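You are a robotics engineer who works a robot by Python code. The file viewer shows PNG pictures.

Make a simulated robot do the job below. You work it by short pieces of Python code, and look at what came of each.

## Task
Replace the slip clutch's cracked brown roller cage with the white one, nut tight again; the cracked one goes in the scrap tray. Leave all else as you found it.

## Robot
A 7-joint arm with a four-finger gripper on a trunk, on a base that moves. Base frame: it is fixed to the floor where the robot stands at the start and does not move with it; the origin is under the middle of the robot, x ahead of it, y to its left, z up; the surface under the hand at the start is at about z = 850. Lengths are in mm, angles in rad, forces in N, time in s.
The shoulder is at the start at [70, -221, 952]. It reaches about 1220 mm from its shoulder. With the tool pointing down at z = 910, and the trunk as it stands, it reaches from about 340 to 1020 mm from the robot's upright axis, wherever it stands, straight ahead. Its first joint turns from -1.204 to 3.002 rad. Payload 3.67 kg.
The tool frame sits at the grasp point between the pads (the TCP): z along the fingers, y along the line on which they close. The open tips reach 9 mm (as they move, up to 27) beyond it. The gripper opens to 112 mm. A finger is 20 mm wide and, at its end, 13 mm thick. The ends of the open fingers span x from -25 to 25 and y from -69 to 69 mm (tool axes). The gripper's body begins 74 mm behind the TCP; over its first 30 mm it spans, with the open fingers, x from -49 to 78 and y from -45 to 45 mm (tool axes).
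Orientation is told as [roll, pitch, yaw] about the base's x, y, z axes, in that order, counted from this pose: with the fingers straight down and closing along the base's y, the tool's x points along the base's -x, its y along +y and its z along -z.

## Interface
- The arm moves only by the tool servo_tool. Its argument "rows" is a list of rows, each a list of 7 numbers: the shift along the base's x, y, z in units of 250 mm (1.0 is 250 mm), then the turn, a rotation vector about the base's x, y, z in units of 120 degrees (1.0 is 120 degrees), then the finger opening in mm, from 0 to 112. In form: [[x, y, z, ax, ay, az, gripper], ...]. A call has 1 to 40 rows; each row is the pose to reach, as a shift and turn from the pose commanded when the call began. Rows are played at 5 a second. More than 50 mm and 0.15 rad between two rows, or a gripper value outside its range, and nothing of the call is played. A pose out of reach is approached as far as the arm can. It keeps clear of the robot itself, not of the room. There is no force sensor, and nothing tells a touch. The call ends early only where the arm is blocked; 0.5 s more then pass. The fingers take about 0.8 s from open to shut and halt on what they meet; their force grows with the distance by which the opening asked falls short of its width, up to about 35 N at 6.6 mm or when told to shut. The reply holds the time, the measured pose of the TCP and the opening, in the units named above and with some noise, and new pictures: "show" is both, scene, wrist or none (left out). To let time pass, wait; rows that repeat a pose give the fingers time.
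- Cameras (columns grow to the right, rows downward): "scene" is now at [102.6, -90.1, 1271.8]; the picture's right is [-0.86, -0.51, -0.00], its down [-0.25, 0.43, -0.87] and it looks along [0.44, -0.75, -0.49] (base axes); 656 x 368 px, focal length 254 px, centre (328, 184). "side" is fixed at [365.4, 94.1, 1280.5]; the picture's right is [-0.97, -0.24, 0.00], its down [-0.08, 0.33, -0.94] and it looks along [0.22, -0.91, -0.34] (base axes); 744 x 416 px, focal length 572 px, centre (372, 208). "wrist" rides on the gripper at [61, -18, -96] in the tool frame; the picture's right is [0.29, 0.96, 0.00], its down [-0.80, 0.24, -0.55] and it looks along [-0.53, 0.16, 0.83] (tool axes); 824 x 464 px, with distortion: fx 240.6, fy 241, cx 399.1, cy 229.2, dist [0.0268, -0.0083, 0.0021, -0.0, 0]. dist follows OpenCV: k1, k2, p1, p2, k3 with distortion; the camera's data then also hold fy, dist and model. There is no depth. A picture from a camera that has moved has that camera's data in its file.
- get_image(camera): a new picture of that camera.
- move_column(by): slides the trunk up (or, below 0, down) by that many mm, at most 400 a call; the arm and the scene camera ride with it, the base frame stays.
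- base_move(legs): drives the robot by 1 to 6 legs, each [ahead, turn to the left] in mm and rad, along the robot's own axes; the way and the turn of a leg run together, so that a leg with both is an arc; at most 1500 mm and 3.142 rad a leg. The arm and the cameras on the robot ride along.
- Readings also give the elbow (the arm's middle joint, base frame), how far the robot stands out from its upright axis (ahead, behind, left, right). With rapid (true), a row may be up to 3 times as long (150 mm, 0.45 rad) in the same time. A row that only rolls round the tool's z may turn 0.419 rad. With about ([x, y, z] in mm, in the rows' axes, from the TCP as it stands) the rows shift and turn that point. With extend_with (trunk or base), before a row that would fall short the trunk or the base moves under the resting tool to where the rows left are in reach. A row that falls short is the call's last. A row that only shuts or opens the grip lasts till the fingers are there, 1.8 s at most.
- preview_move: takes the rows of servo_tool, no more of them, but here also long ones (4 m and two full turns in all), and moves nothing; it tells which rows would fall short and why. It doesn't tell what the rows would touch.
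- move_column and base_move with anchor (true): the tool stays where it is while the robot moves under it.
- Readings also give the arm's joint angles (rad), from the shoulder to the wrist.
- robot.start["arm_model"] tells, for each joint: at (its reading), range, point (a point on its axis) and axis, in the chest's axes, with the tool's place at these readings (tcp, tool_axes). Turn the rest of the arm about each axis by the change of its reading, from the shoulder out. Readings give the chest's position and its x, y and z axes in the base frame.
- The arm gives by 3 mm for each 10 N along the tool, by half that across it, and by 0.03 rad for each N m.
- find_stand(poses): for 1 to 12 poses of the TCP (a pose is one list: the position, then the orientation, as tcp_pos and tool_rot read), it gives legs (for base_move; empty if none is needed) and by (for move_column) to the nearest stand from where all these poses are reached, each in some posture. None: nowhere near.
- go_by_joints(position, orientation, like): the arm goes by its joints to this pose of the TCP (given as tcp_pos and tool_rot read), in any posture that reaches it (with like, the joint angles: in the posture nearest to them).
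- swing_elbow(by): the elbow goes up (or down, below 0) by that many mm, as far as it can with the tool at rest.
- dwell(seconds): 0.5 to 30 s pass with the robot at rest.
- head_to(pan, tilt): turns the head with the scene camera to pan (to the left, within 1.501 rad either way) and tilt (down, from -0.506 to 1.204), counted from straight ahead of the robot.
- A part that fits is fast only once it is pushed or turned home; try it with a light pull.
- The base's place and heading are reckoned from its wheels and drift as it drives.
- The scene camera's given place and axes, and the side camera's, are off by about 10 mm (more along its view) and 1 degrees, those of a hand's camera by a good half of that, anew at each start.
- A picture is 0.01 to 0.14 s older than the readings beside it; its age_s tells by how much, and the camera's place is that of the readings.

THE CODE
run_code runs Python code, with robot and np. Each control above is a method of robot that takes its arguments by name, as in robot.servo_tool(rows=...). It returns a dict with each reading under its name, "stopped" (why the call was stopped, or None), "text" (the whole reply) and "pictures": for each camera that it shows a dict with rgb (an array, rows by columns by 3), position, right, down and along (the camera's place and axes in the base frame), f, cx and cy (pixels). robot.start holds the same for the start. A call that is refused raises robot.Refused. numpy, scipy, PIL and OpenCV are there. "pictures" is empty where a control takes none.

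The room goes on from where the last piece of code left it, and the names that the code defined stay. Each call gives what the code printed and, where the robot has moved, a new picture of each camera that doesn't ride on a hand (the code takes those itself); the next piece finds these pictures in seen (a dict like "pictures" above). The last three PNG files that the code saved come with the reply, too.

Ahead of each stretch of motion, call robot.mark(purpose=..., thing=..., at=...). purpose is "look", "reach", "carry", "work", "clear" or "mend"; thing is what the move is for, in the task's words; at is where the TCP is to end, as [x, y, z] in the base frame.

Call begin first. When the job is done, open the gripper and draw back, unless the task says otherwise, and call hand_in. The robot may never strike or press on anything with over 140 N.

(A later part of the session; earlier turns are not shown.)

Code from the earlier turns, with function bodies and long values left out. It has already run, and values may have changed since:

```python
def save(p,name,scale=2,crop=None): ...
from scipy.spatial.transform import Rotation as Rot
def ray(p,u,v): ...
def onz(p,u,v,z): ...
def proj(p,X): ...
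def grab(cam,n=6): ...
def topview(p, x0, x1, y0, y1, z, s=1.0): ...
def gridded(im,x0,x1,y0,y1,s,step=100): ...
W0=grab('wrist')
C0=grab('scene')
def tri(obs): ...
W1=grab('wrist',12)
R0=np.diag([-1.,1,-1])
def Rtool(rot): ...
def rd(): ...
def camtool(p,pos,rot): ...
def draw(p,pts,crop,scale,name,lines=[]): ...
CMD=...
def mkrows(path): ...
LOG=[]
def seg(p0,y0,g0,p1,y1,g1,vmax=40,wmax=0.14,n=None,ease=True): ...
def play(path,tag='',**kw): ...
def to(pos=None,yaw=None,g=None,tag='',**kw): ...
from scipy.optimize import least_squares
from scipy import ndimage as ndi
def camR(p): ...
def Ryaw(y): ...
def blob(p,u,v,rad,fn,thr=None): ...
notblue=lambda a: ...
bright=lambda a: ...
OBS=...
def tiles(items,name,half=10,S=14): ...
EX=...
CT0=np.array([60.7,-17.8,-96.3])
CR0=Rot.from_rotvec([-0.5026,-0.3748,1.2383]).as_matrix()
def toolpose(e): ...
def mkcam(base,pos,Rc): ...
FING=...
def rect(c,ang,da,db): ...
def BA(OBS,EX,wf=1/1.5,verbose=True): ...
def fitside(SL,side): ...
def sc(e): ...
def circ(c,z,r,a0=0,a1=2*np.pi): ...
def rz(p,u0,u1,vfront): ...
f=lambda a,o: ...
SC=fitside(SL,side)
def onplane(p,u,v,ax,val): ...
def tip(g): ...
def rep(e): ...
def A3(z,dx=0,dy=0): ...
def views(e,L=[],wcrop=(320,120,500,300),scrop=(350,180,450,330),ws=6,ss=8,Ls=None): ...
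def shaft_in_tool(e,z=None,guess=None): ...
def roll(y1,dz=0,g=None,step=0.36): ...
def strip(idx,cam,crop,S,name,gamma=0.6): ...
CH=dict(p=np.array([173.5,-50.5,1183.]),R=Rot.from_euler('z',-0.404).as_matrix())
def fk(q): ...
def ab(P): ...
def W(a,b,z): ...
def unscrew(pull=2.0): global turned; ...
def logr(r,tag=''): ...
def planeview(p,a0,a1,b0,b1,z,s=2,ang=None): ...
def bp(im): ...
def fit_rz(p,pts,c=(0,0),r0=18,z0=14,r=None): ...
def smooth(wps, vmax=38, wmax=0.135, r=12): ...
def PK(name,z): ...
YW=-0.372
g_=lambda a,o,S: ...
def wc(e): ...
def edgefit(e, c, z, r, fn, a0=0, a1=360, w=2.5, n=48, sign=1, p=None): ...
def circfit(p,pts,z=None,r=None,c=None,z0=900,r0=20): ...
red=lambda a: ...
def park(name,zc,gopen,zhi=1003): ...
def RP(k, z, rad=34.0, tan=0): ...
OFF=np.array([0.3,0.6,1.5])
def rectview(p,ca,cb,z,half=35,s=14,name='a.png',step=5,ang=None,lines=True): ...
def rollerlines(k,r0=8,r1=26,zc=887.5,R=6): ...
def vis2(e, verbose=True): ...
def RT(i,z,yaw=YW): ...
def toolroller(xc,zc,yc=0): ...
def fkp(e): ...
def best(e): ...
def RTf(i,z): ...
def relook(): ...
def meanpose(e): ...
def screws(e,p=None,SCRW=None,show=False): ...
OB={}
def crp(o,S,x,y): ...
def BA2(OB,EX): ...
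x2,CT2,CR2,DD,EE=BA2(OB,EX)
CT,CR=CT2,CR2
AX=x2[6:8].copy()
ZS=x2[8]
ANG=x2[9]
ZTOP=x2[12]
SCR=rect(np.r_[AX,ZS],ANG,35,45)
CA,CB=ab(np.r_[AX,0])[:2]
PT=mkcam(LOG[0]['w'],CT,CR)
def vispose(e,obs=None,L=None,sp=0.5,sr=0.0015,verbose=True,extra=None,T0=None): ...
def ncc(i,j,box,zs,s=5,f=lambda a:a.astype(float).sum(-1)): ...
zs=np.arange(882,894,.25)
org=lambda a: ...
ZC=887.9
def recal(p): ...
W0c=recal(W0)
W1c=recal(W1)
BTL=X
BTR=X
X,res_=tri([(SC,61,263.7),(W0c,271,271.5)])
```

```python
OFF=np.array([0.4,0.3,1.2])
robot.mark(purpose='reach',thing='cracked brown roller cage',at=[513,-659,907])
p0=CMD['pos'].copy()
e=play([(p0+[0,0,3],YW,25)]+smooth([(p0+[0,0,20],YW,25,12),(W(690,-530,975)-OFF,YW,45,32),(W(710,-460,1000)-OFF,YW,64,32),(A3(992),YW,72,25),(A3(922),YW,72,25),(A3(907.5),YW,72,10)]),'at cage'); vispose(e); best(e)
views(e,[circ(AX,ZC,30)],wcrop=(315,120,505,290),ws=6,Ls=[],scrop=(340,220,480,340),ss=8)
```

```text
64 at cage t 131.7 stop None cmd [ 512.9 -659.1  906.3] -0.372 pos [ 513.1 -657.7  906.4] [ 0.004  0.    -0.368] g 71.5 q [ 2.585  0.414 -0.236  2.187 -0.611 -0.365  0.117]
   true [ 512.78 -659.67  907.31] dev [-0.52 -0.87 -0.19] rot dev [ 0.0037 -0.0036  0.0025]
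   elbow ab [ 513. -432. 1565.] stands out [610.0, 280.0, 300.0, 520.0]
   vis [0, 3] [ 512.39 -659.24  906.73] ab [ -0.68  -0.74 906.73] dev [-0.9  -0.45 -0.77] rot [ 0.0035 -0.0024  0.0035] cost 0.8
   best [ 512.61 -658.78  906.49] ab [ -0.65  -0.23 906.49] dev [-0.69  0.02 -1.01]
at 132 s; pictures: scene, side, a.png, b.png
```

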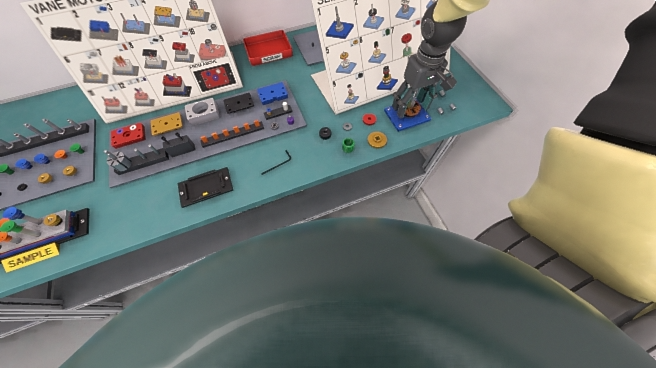

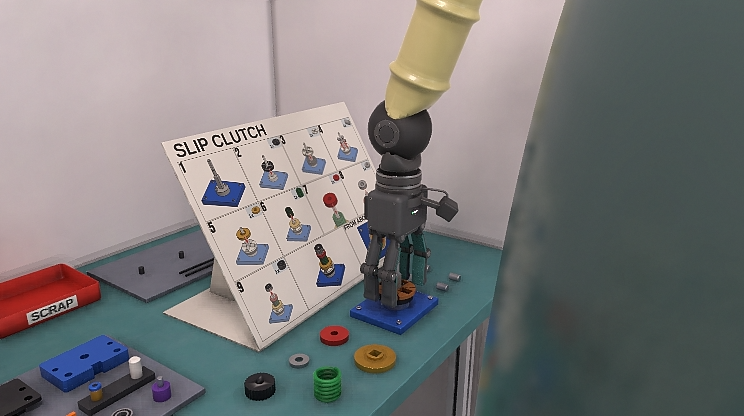

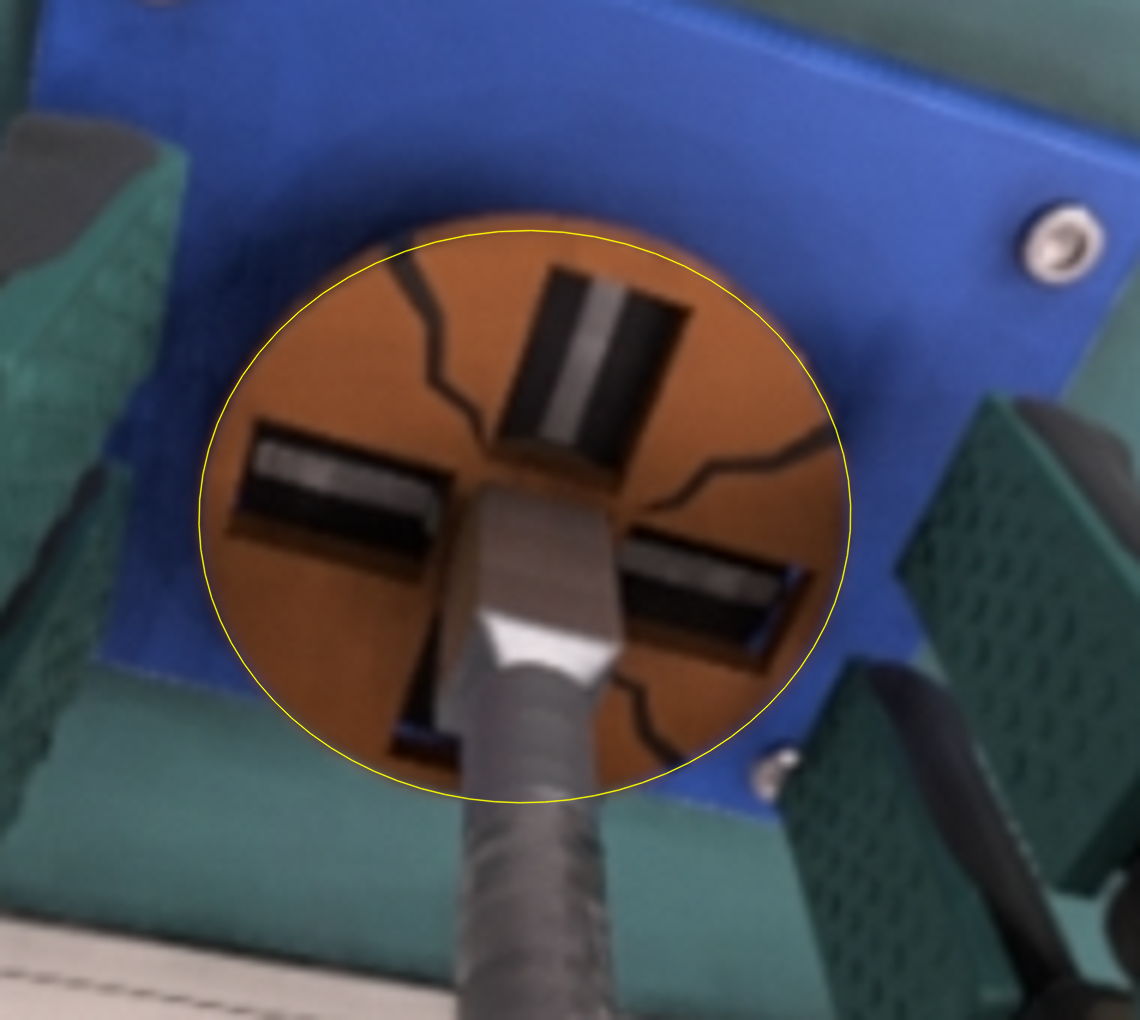

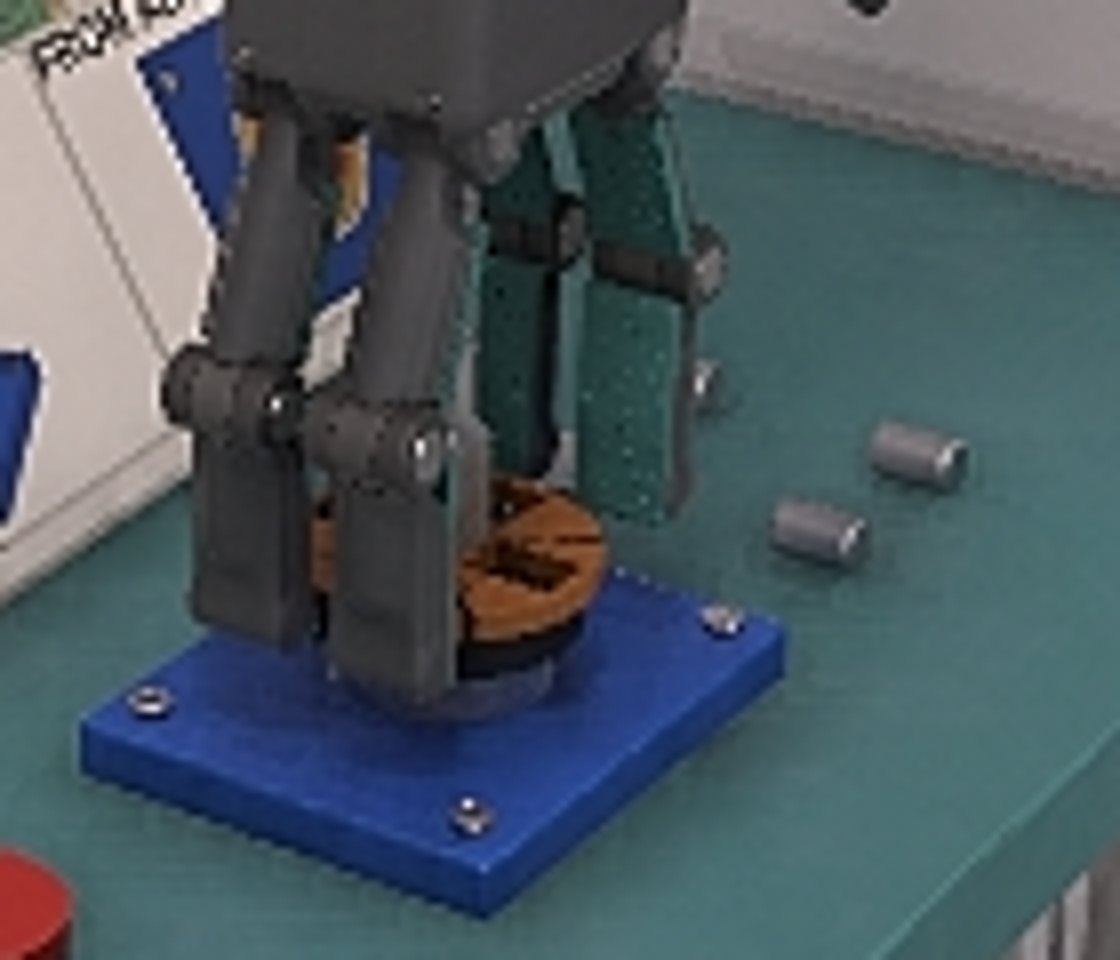

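```python
p0=CMD['pos']+[0.6,0.3,0]
e=play([(p0,YW,65),(p0,YW,53)],'grip cage'); vispose(e)
robot.mark(purpose='carry',thing='cracked brown roller cage to the scrap tray',at=list(np.round(W(1160,-119,885))))
e=play(smooth([(p0+[0,-0.5,32],YW,53,7),(p0+[0,-0.9,102],YW,53,18)]),'cage lifted'); vispose(e)
views(e,[],wcrop=(325,90,485,280),ws=6,Ls=[],scrop=(360,200,440,325),ss=10)
```

```text
65 grip cage t 132.9 stop None cmd [ 513.5 -658.8  906.3] -0.372 pos [ 513.2 -657.6  905.7] [ 0.004  0.    -0.368] g 58.6 q [ 2.585  0.417 -0.232  2.185 -0.623 -0.368  0.129]
   true [ 513.63 -660.01  906.44] dev [-0.27 -1.51 -1.06] rot dev [ 0.0028 -0.0041  0.0032]
   elbow ab [ 513. -432. 1564.] stands out [611.0, 280.0, 300.0, 522.0]
   vis [0, 3] [ 513.18 -659.07  906.32] ab [ -0.01  -0.29 906.32] dev [-0.72 -0.57 -1.18] rot [ 0.0033 -0.0026  0.0038] cost 0.4
66 cage lifted t 135.1 stop None cmd [ 513.5 -659.7 1008.3] -0.372 pos [ 513.3 -659.9 1010.4] [ 0.004 -0.002 -0.368] g 58.6 q [ 2.803  0.422 -0.232  2.187 -0.567 -0.583  0.077]
   true [ 512.8  -660.29 1009.75] dev [-1.09 -0.9   0.25] rot dev [ 0.0039 -0.0059  0.0034]
   elbow ab [ 424. -431. 1614.] stands out [611.0, 280.0, 300.0, 525.0]
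   vis [0, 3] [ 512.86 -659.61 1010.22] ab [  -0.11   -0.91 1010.22] dev [-1.04 -0.21  0.72] rot [ 0.0038 -0.0045  0.0041] cost 0.7
at 135 s; pictures: scene, side, a.png, b.png
```

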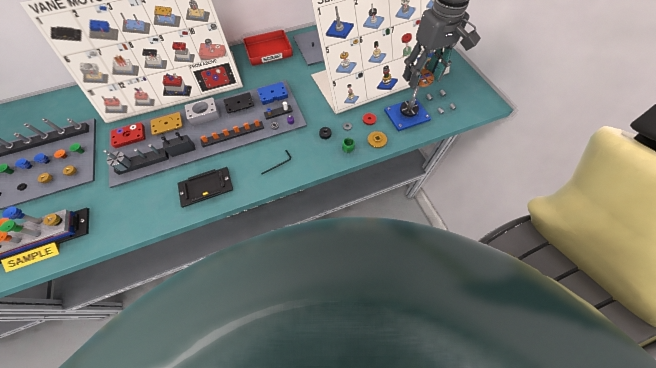

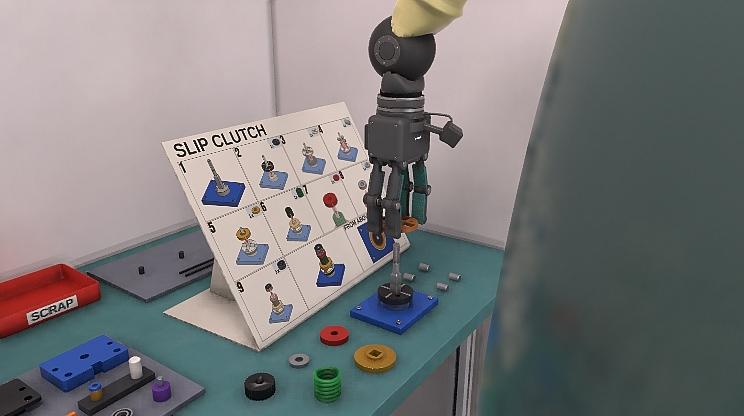

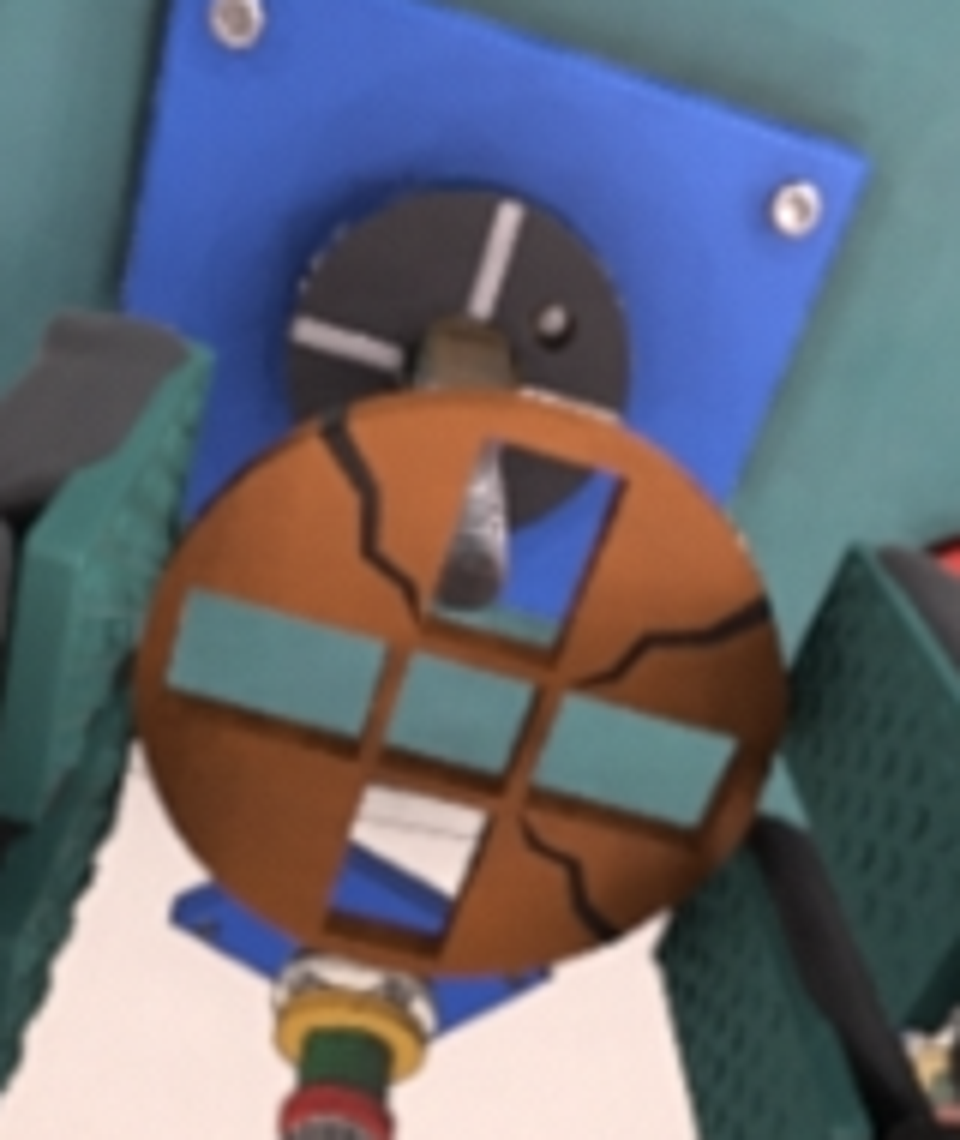

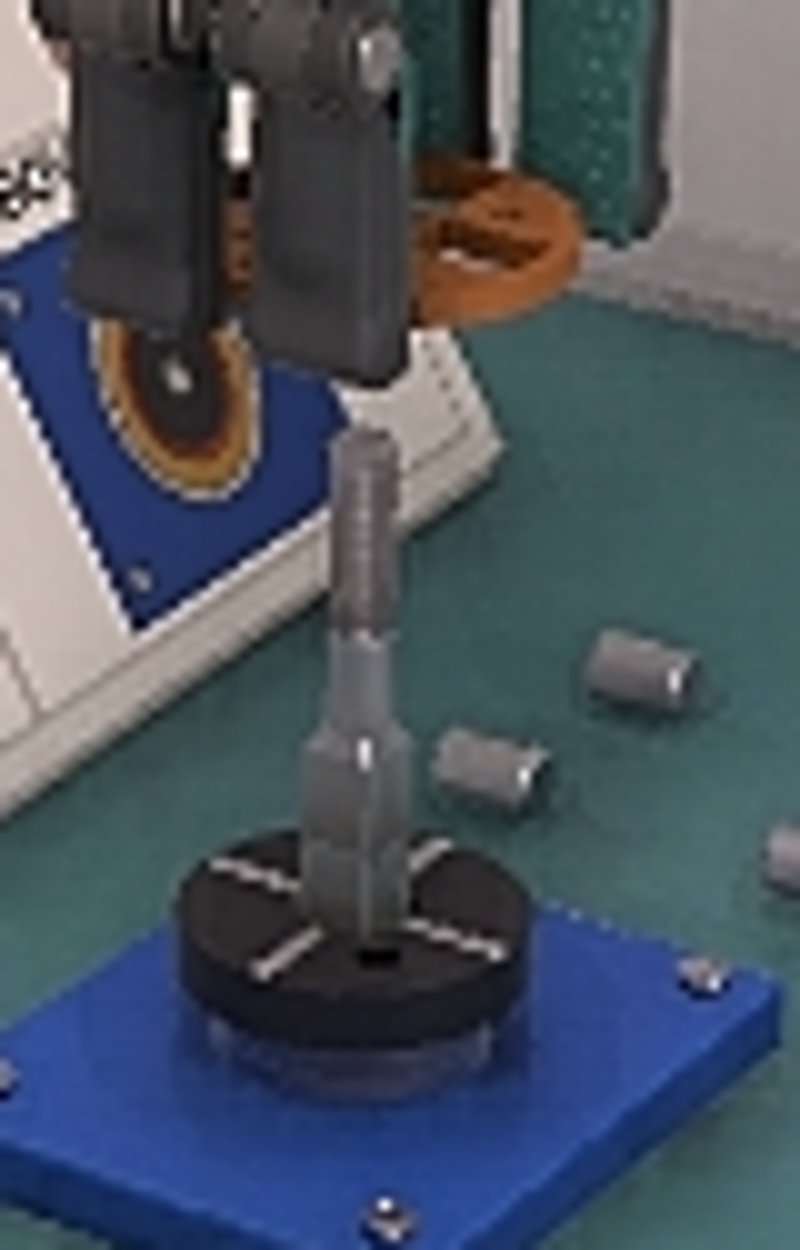

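```python
eCAGE=e; CH0=dict(CH); CMD0=dict(CMD); OFF0=OFF.copy()
r=robot.base_move(legs=[[100,0]]); print(r['text'])
def after_base(r):
    h=r['robot x, y, heading'][2]; CH['p']=np.array(r['chest position']); CH['R']=Rot.from_euler('z',h).as_matrix()
    w=robot.get_image(camera='wrist')['pictures']['wrist']; T,R=toolpose({'w':w})
    f=fk(r['joint angles'])[-1]-[0.3,0.3,1.2]
    print('after base',np.round(T,1),r['tcp_pos'],np.round(f,1),r['tool_rot'],np.round(Rot.from_matrix(R@R0.T).as_rotvec(),4))
    return T,f
T,f=after_base(r)
CMD['pos']=(T+np.array(r['tcp_pos']))/2-OFF; CMD['pos'][2]=CMD0['pos'][2]
e=logr(r,'base fwd'); vispose(e,sp=3)
path=smooth([(W(830,-330,1120)-OFF,YW,53),(W(900,-160,1150)-OFF,YW,53),(W(1100,-120,1080)-OFF,YW,53),(W(1155,-119,985)-OFF,YW,53,30)])
print(robot.preview_move(rows=mkrows(path+[(W(1160,-119,880)-OFF,YW,53),(W(1160,-119,1170)-OFF,YW,70),(W(1126,-528,1170)-OFF,YW,70),(W(1126,-528,880)-OFF,YW,70)]))['text'])
```

```text
t: 136.5
tcp_pos: [611.5, -697.8, 1008.7]
tool_rot: [0.003, 0.003, -0.364]
grip_width: 58.6
joint angles: [2.801, 0.422, -0.232, 2.187, -0.567, -0.585, 0.079]
elbow: [336.9, -599.0, 1615.6]
trunk travel left (down, up): [-630.0, 210.0]
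robot x, y, heading: [266.2, -89.9, -0.399]
stands out: [612.0, 280.0, 300.0, 524.0]
chest position: [269.1, -90.6, 1182.8]
chest axes: [[0.9211, -0.3894, -0.0012], [0.3894, 0.9211, 0.0006], [0.0009, -0.001, 1.0]]
head pan, tilt: [-0.351, 1.098]
after base [ 612.  -699.6 1008.6] [611.5, -697.8, 1008.7] [ 610.5 -697.5 1008.8] [0.003, 0.003, -0.364] [ 0.0067 -0.0015 -0.3648]
67 base fwd t 136.5 stop None cmd [ 611.4 -699.  1008.3] -0.372 pos [ 611.5 -697.8 1008.7] [ 0.003  0.003 -0.364] g 58.6 q [ 2.801  0.422 -0.232  2.187 -0.567 -0.585  0.079]
   true [ 612.02 -699.62 1008.64] dev [ 0.26 -0.91 -0.86] rot dev [ 0.0063 -0.0027  0.0072]
   elbow ab [ 531. -436. 1616.] stands out [612.0, 280.0, 300.0, 524.0]
   vis [1, 2] [ 610.27 -699.1  1009.12] ab [ 104.99   -2.42 1009.12] dev [-1.49 -0.39 -0.38] rot [ 0.0051 -0.0005  0.0076] cost 0.1
every row is in reach
at 137 s; pictures: scene, side
```

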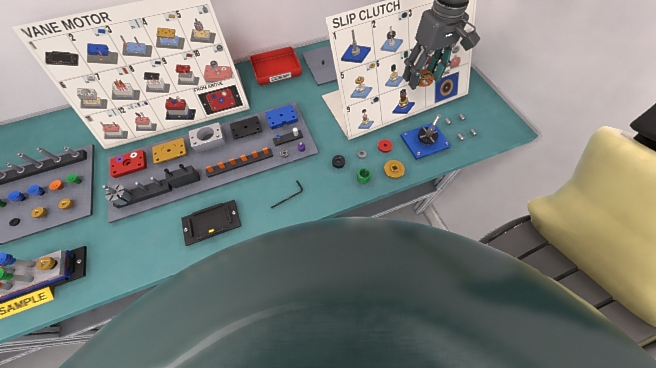

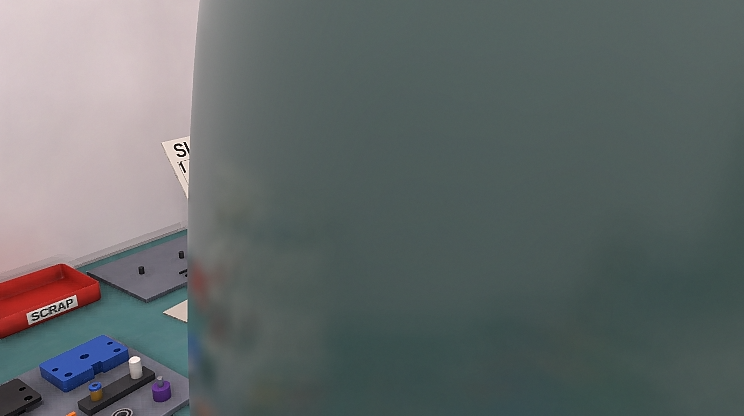

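```python
CMD['yaw']+=0.004
path=smooth([(W(830,-330,1120)-OFF,YW,53),(W(900,-160,1150)-OFF,YW,53),(W(1100,-120,1080)-OFF,YW,53),(W(1155,-119,975)-OFF,YW,53,30)])
e=play(path,'over tray'); best(e)
p=wc(e); save(e['w'],'a.png',2)
rectview(p,1160,-119,878,half=100,s=5,name='b.png',step=20)
```

```text
68 over tray t 140.8 stop None cmd [1033.  -529.8  973.8] -0.372 pos [1029.9 -528.3  975.4] [ 0.003  0.001 -0.366] g 58.6 q [ 2.244  0.01   0.239  1.401 -0.248 -0.873  0.269]
   true [1031.09 -528.87  976.73] dev [-2.28  0.6   1.73] rot dev [ 0.0046 -0.0025  0.0059]
   elbow ab [ 773. -220. 1481.] stands out [939.0, 280.0, 300.0, 300.0]
   best [1031.07 -528.9   976.02] ab [435.51 308.7  976.02] dev [-2.3   0.57  1.02]
at 141 s; pictures: scene, side, a.png, b.png
```

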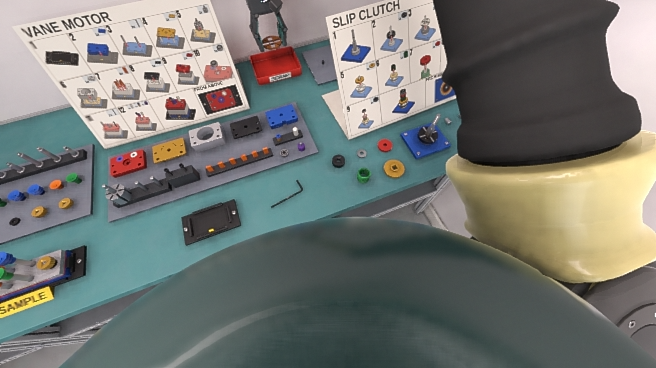

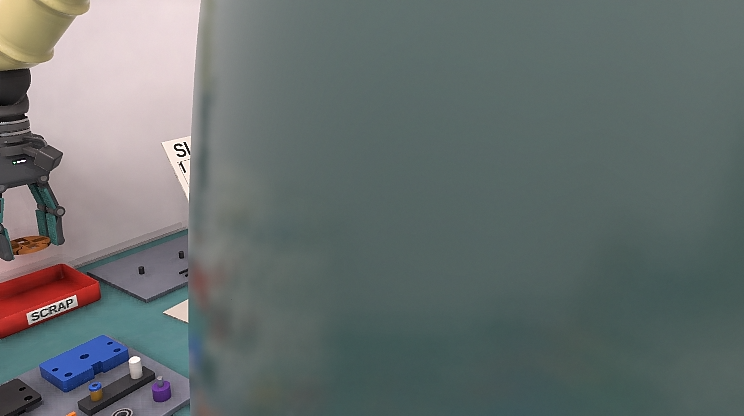

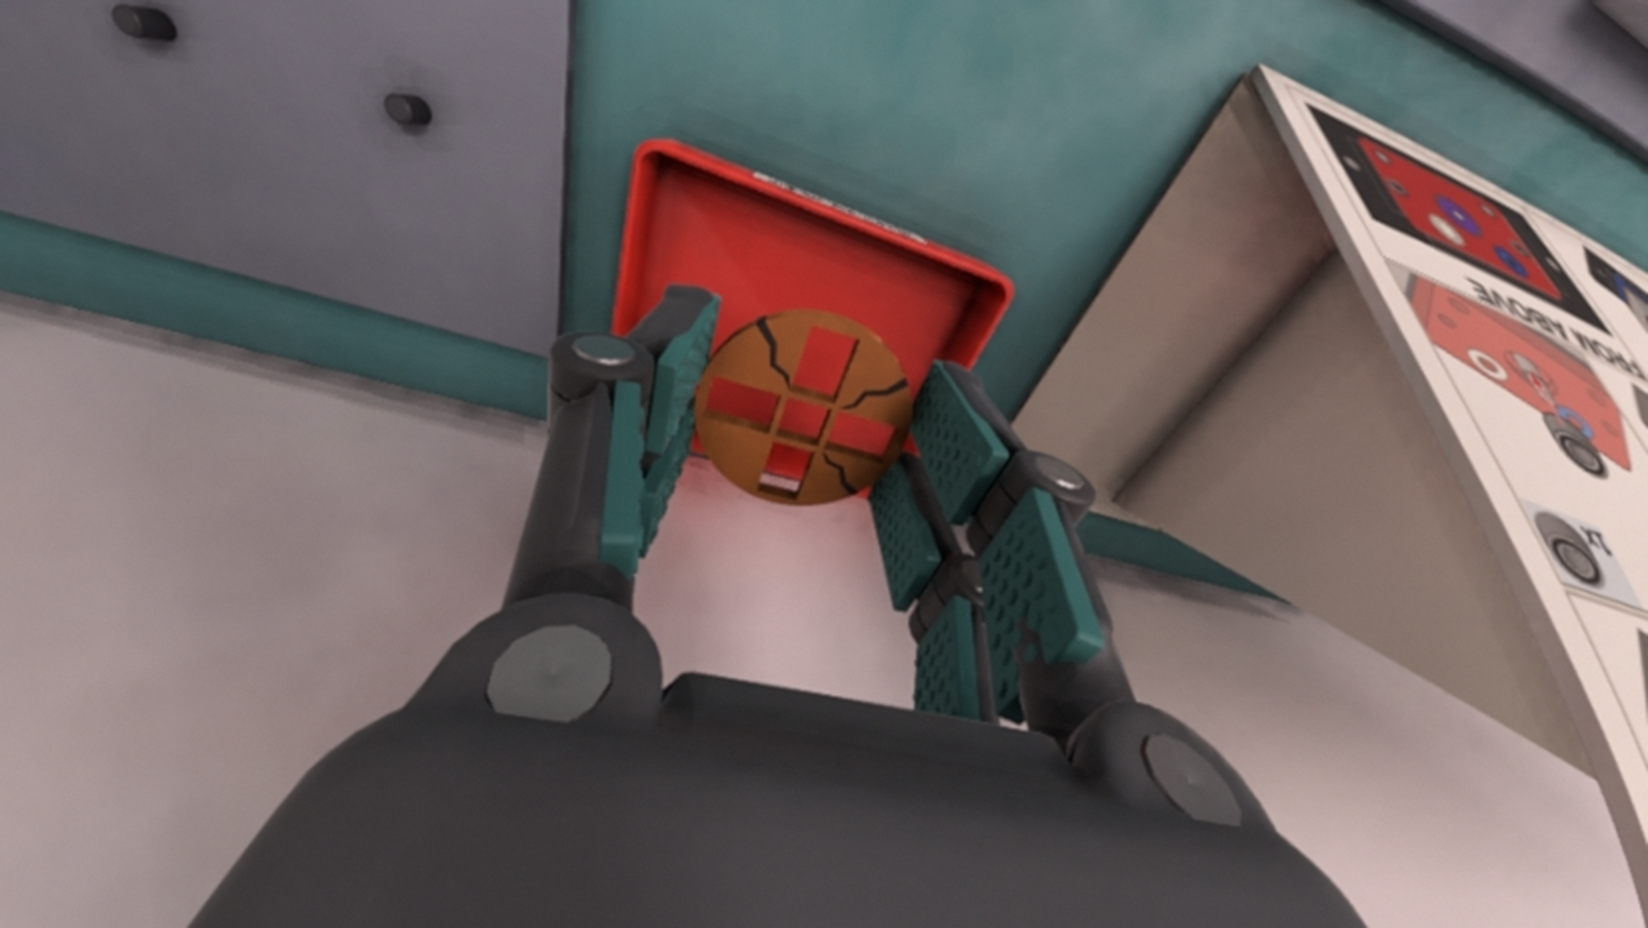

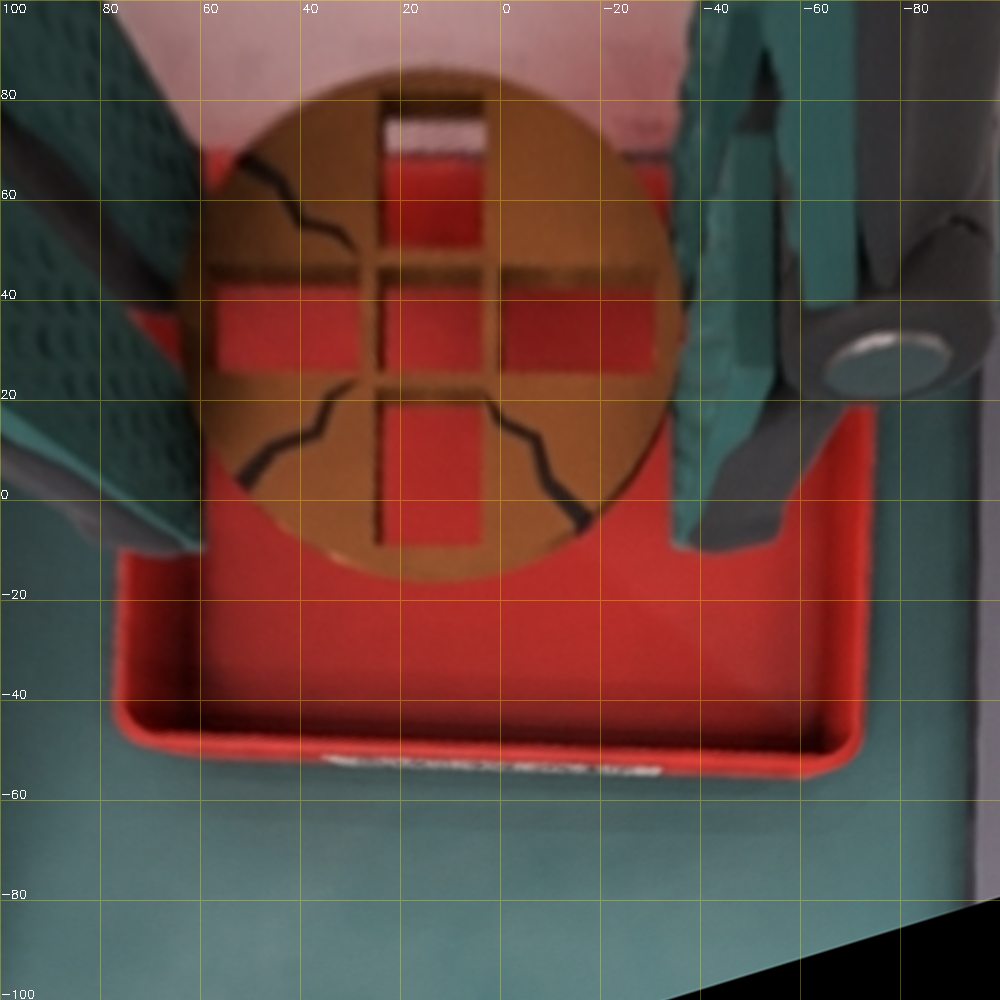

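```python
OFF=np.array([-1.7,0.8,2.0])
e=play(smooth([(W(1164,-117,900)-OFF,YW,53,28),(W(1164,-117,879.5)-OFF,YW,53,10)]),'in tray'); best(e)
robot.mark(purpose='clear',thing='cracked brown roller cage',at=list(np.round(W(1160,-117,1000))))
e=play([(CMD['pos'].copy(),YW,70)],'release cage'); best(e)
e=play(smooth([(W(1163,-117,905)-OFF,YW,70,18),(W(1150,-125,1020)-OFF,YW,72)]),'above tray')
save(e['w'],'a.png',2)
```

```text
69 in tray t 142.2 stop None cmd [1044.2 -531.7  877.5] -0.372 pos [1043.7 -529.9  879.9] [ 0.002  0.001 -0.364] g 58.6 q [ 2.107 -0.016  0.216  1.347 -0.251 -0.782  0.269]
   true [1043.9  -530.44  880.78] dev [1.42 0.42 1.28] rot dev [ 0.0026 -0.0015  0.0078]
   elbow ab [ 812. -207. 1416.] stands out [951.0, 280.0, 300.0, 300.0]
   best [1044.16 -530.36  880.52] ab [448.24 312.09 880.52] dev [1.68 0.51 1.02]
70 release cage t 143.0 stop None cmd [1044.2 -531.7  877.5] -0.372 pos [1043.1 -528.4  878.2] [ 0.002  0.    -0.367] g 70.2 q [ 2.105 -0.017  0.216  1.347 -0.25  -0.782  0.272]
   true [1044.45 -530.21  878.86] dev [ 1.96  0.66 -0.64] rot dev [ 0.003  -0.0012  0.003 ]
   elbow ab [ 812. -206. 1414.] stands out [951.0, 280.0, 300.0, 300.0]
   best [1044.   -529.47  878.75] ab [447.77 312.86 878.75] dev [ 1.52  1.4  -0.75]
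71 above tray t 145.5 stop None cmd [1028.2 -534.  1018. ] -0.372 pos [1030.3 -532.8 1020. ] [ 0.005  0.    -0.373] g 71.4 q [ 2.295  0.021  0.244  1.396 -0.237 -0.929  0.264]
   true [1030.11 -534.86 1021.12] dev [ 3.57 -1.61  1.12] rot dev [ 0.0077 -0.0041 -0.0004]
   elbow ab [ 758. -222. 1502.] stands out [938.0, 280.0, 300.0, 300.0]
at 146 s; pictures: scene, side, a.png
```

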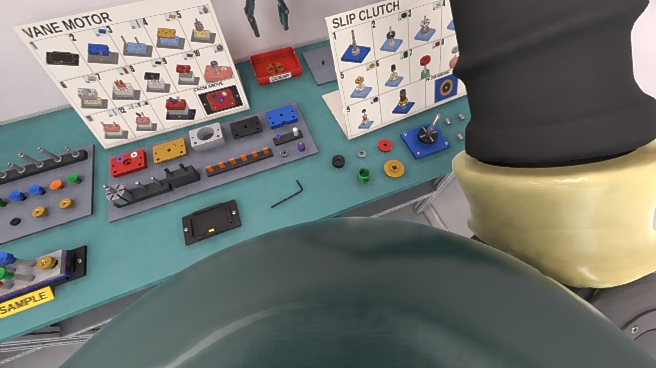

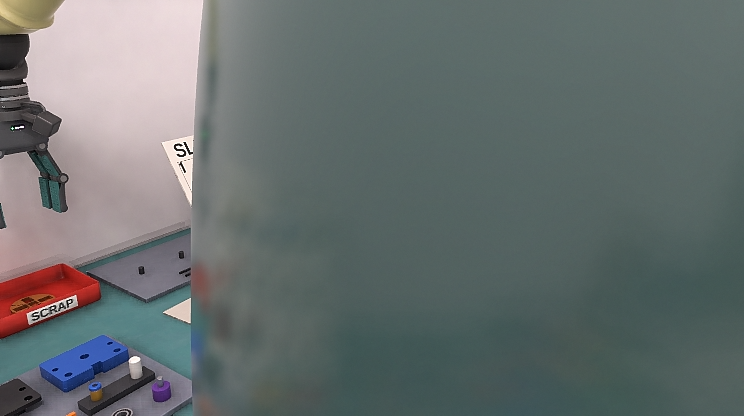

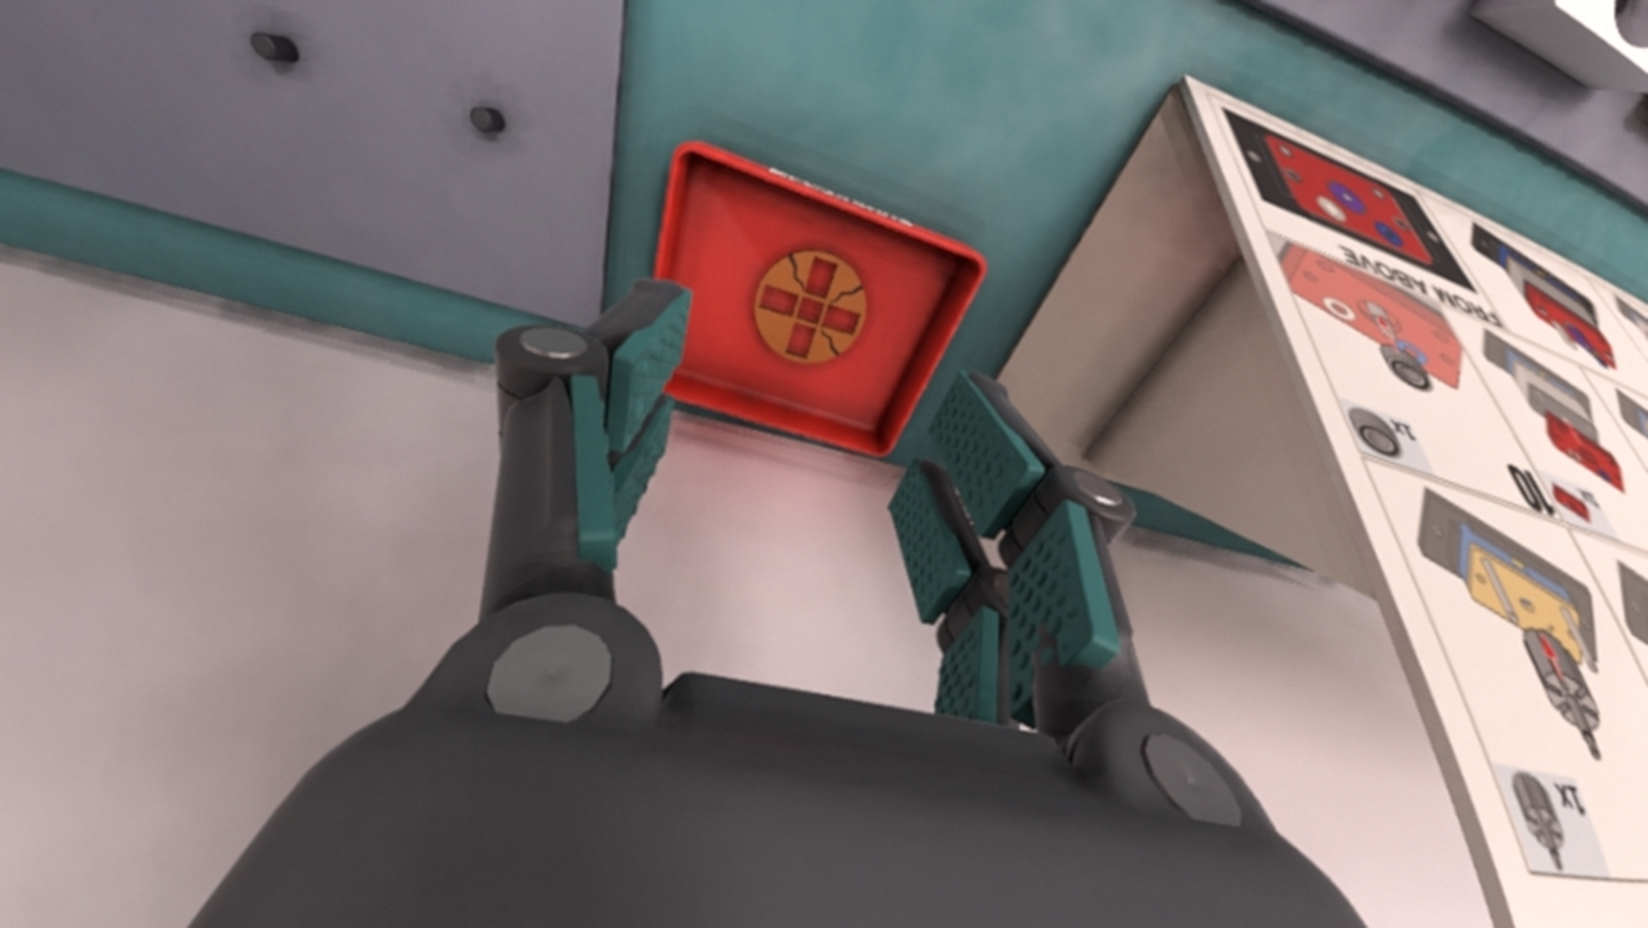

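```python
OFF=np.array([0.4,0.5,2.0])
robot.mark(purpose='reach',thing='white roller cage',at=list(np.round(W(1126,-528,883))))
e=play(smooth([(W(1130,-490,1010)-OFF,-0.33,72),(W(1126,-528,965)-OFF,-0.33,72,25)]),'over white'); B=best(e)
def armclear(q):
    P=fk(q); w=P[5]; el=P[4]; t=np.linspace(0,1,60)[:,None]; S=w+(el-w)*t; E=BTL+(BTR-BTL)*np.linspace(0,1,80)[:,None]
    return round(float(np.linalg.norm(S[:,None]-E[None],axis=-1).min()),1)
print('forearm axis to board edge',armclear(e['q']))
T,R=meanpose(e); p=mkcam(e['w'],T+R@CT,R@CR); e['vp']=p
save(e['w'],'a.png',2); rectview(p,1126,-528,860,half=45,s=11,name='b.png')
```

```text
72 over white t 148.7 stop None cmd [ 857.7 -900.7  963. ] -0.33 pos [ 855.2 -898.9  964.1] [ 0.002 -0.001 -0.324] g 71.4 q [ 2.246  0.485  0.054  1.3   -0.419 -0.942 -0.176]
   true [ 856.5  -899.87  966.11] dev [-1.63  0.29  1.11] rot dev [ 0.007  -0.002   0.0045]
   elbow ab [ 722. -459. 1438.] stands out [915.0, 280.0, 300.0, 575.0]
   best [ 856.66 -899.22  965.04] ab [407.15 -99.65 965.04] dev [-1.46  0.94  0.04]
forearm axis to board edge 155.6
at 149 s; pictures: scene, side, a.png, b.png
```

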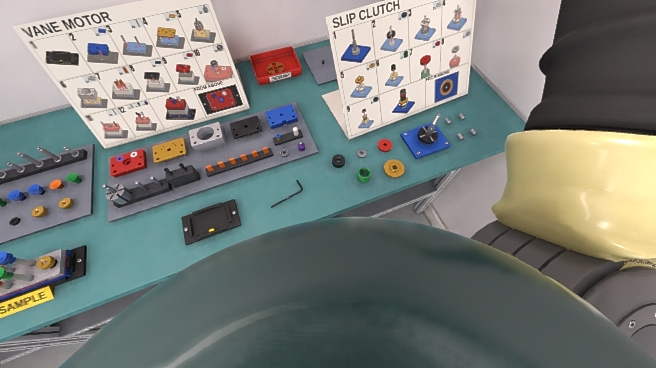

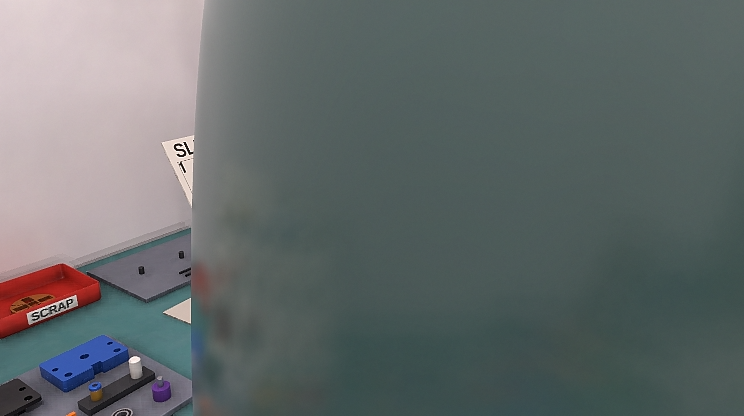

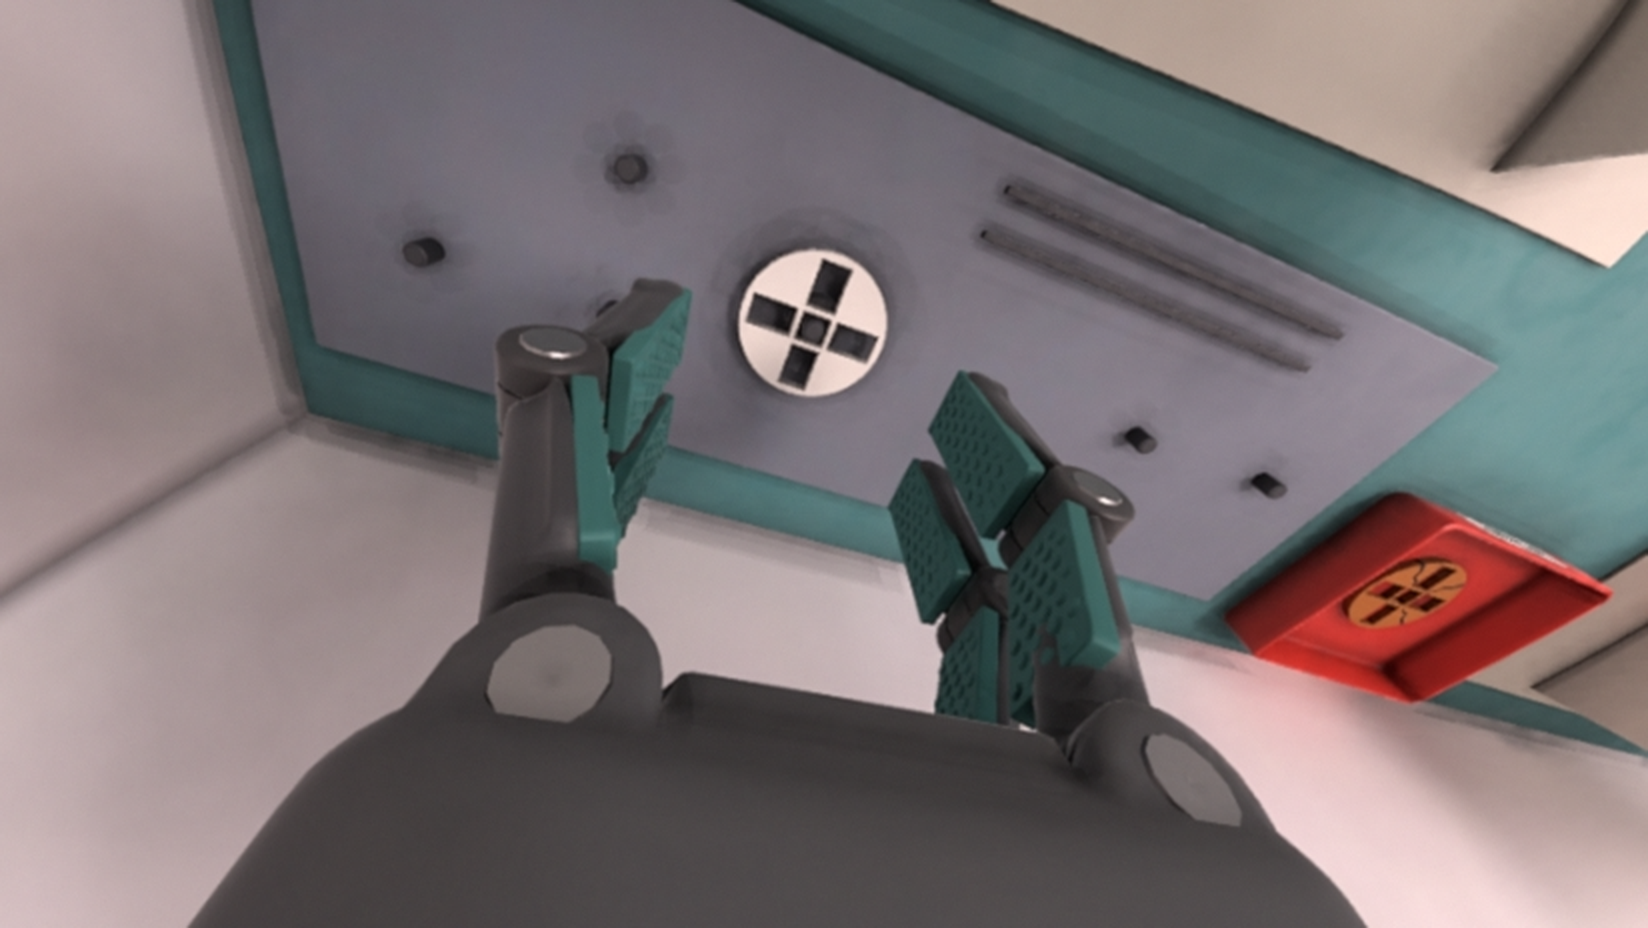

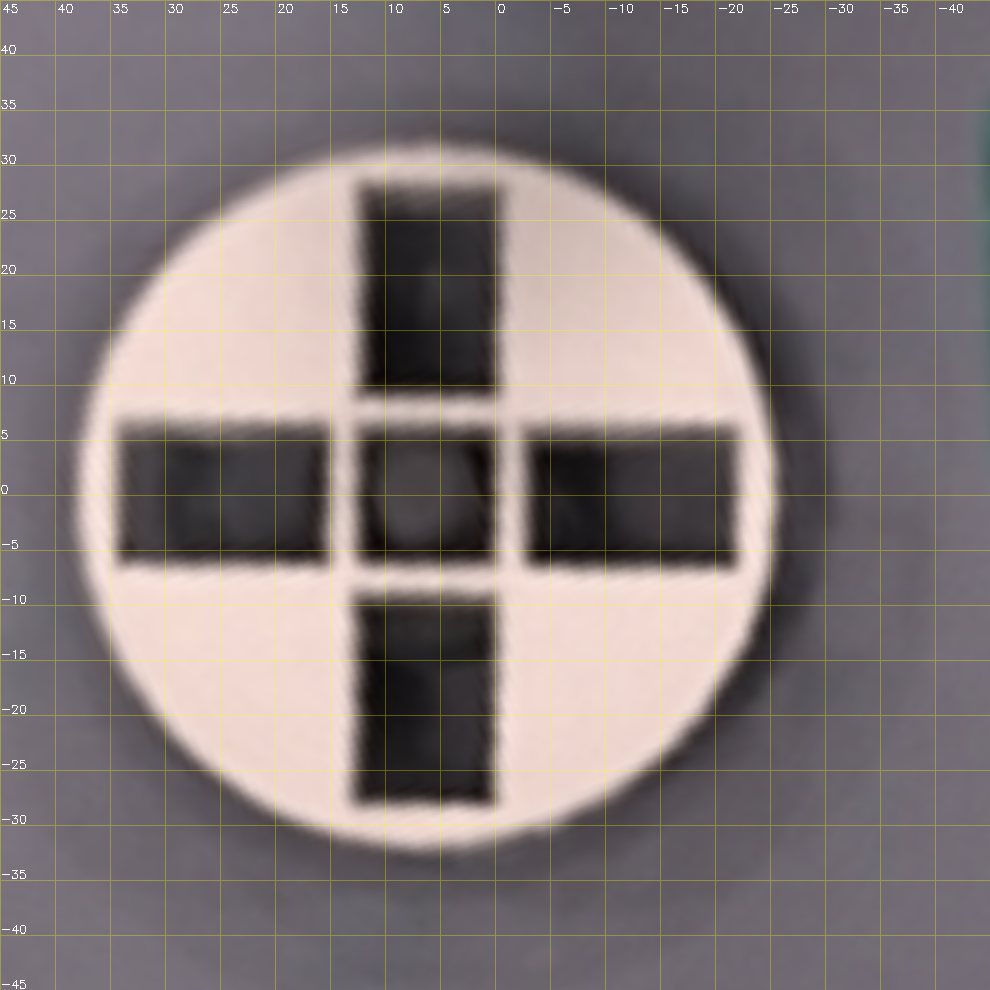

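```python
def cage_edges(r0=8.2,r1=26.9,hw=6.35,hs=6.3,n=7):
    # list of (point, outward normal from material into hole) in the cage frame
    E=[]
    for k in range(4):
        c,s=np.cos(k*np.pi/2),np.sin(k*np.pi/2); M=np.array([[c,-s],[s,c]])
        for t in np.linspace(r0+2,r1-2,n):
            E.append((M@[t,hw],M@[0,-1],'side')); E.append((M@[t,-hw],M@[0,1],'side'))
        for t in np.linspace(-hw+2,hw-2,4):
            E.append((M@[r1,t],M@[-1,0],'out')); E.append((M@[r0,t],M@[1,0],'in')); E.append((M@[hs,t],M@[-1,0],'sq'))
    for t in np.linspace(0,2*np.pi,60,endpoint=False):
        u=np.array([np.cos(t),np.sin(t)]); E.append((u*30,u,'rim'))
    return E
def cagefit(p,c,z,ang,fn,fixz=False,w=1.2,iters=3,frame=None,skip=None,absgrad=False,verbose=True,bias=True):
    # uses only the edges whose wall is hidden from the camera (sharp top-face silhouettes). frame: 'tool' => z grows downward
    img=fn(p['rgb'].astype(np.float32)); E=cage_edges(); x=np.r_[c[:2],z,ang,0.]
    def P3(x,q):
        M=np.array([[np.cos(x[3]),-np.sin(x[3])],[np.sin(x[3]),np.cos(x[3])]]); q=np.atleast_2d(q)@M.T+x[:2]; return np.c_[q,np.full(len(q),x[2])]
    for it in range(iters):
        M=np.array([[np.cos(x[3]),-np.sin(x[3])],[np.sin(x[3]),np.cos(x[3])]]); ob=[]
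        for q,nn,kind in E:
            X=P3(x,q)[0]; tocam=np.array(p['position'])[:2]-X[:2]
            if (M@nn)@tocam>4: continue
            if skip is not None and skip(q): continue
            ww=0.9 if kind in('in','sq') else w
            ts=np.linspace(-ww,ww,31); uv=proj(p,P3(x,q+ts[:,None]*nn))
            v=ndi.map_coordinates(img,[uv[:,1],uv[:,0]],order=3); g=-np.gradient(ndi.gaussian_filter1d(v,1.5))
            if absgrad: g=np.abs(g)
            i=np.argmax(g)
            if 0<i<30 and g[i]>0.5:
                d=(g[i-1]-g[i+1])/(2*(g[i-1]-2*g[i]+g[i+1])+1e-9); u_=uv[i]+d*(uv[i+1]-uv[i-1])/2
                ob.append((q,nn,ray(p,*u_),g[i]))
        def res(y):
            M=np.array([[np.cos(y[3]),-np.sin(y[3])],[np.sin(y[3]),np.cos(y[3])]]); o=np.array(p['position']); out=[]
            for q,nn,d,g in ob:
                X=o+d*(y[2]-o[2])/d[2]; out.append((M.T@(X[:2]-y[:2])-q)@nn-y[4])
            return np.r_[out,(y[2]-z)*(10 if fixz else 0.001),y[4]*(0.5 if bias else 10)]
        s=least_squares(res,x,loss='cauchy',f_scale=0.15,x_scale=[1,1,1,.05,1]); x=s.x
    if verbose: print('   cage',np.round(x,3),'n',len(ob),'med',round(float(np.median(np.abs(s.fun))),3))
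    return x
def cagelines(x):
    M=np.array([[np.cos(x[3]),-np.sin(x[3])],[np.sin(x[3]),np.cos(x[3])]]); L=[circ(x[:2],x[2],30)]
    def add(q): q=np.array(q,float)@M.T+x[:2]; L.append(np.c_[q,np.full(len(q),x[2])])
    for k in range(4):
        c,s=np.cos(k*np.pi/2),np.sin(k*np.pi/2); K=np.array([[c,-s],[s,c]])
        add(np.array([[8.2,6.35],[26.9,6.35],[26.9,-6.35],[8.2,-6.35],[8.2,6.35]])@K.T)
    add([[6.3,6.3],[-6.3,6.3],[-6.3,-6.3],[6.3,-6.3],[6.3,6.3]]); return L
pt=dict(PT); pt['rgb']=eCAGE['w']['rgb']
xB=cagefit(pt,[0,0],18.4,0,org,absgrad=True)
draw(pt,[],(335,140,465,265),8,'a.png',cagelines(xB))
c0=onz(p,406.3,161.7,870)
xW=cagefit(p,c0,870,ANG,bright)
print(np.round(ab(np.r_[xW[:2],xW[2]]),1))
draw(p,[],(360,115,455,210),11,'b.png',cagelines(xW))
print([np.round(ab(onz(p,u,v,z)),1) for (u,v,z) in [(207,126,867),(214,125,855)]])
```

```text
cage [-0.504  0.144 19.325  0.01   0.011] n 88 med 0.085
   cage [ 857.062 -894.578  869.579   -0.38     0.21 ] n 92 med 0.057
[1123.  -523.2  869.6]
[array([1146.1, -674. ,  867. ]), array([1148.6, -676.3,  855. ])]
at 149 s; pictures: a.png, b.png
```

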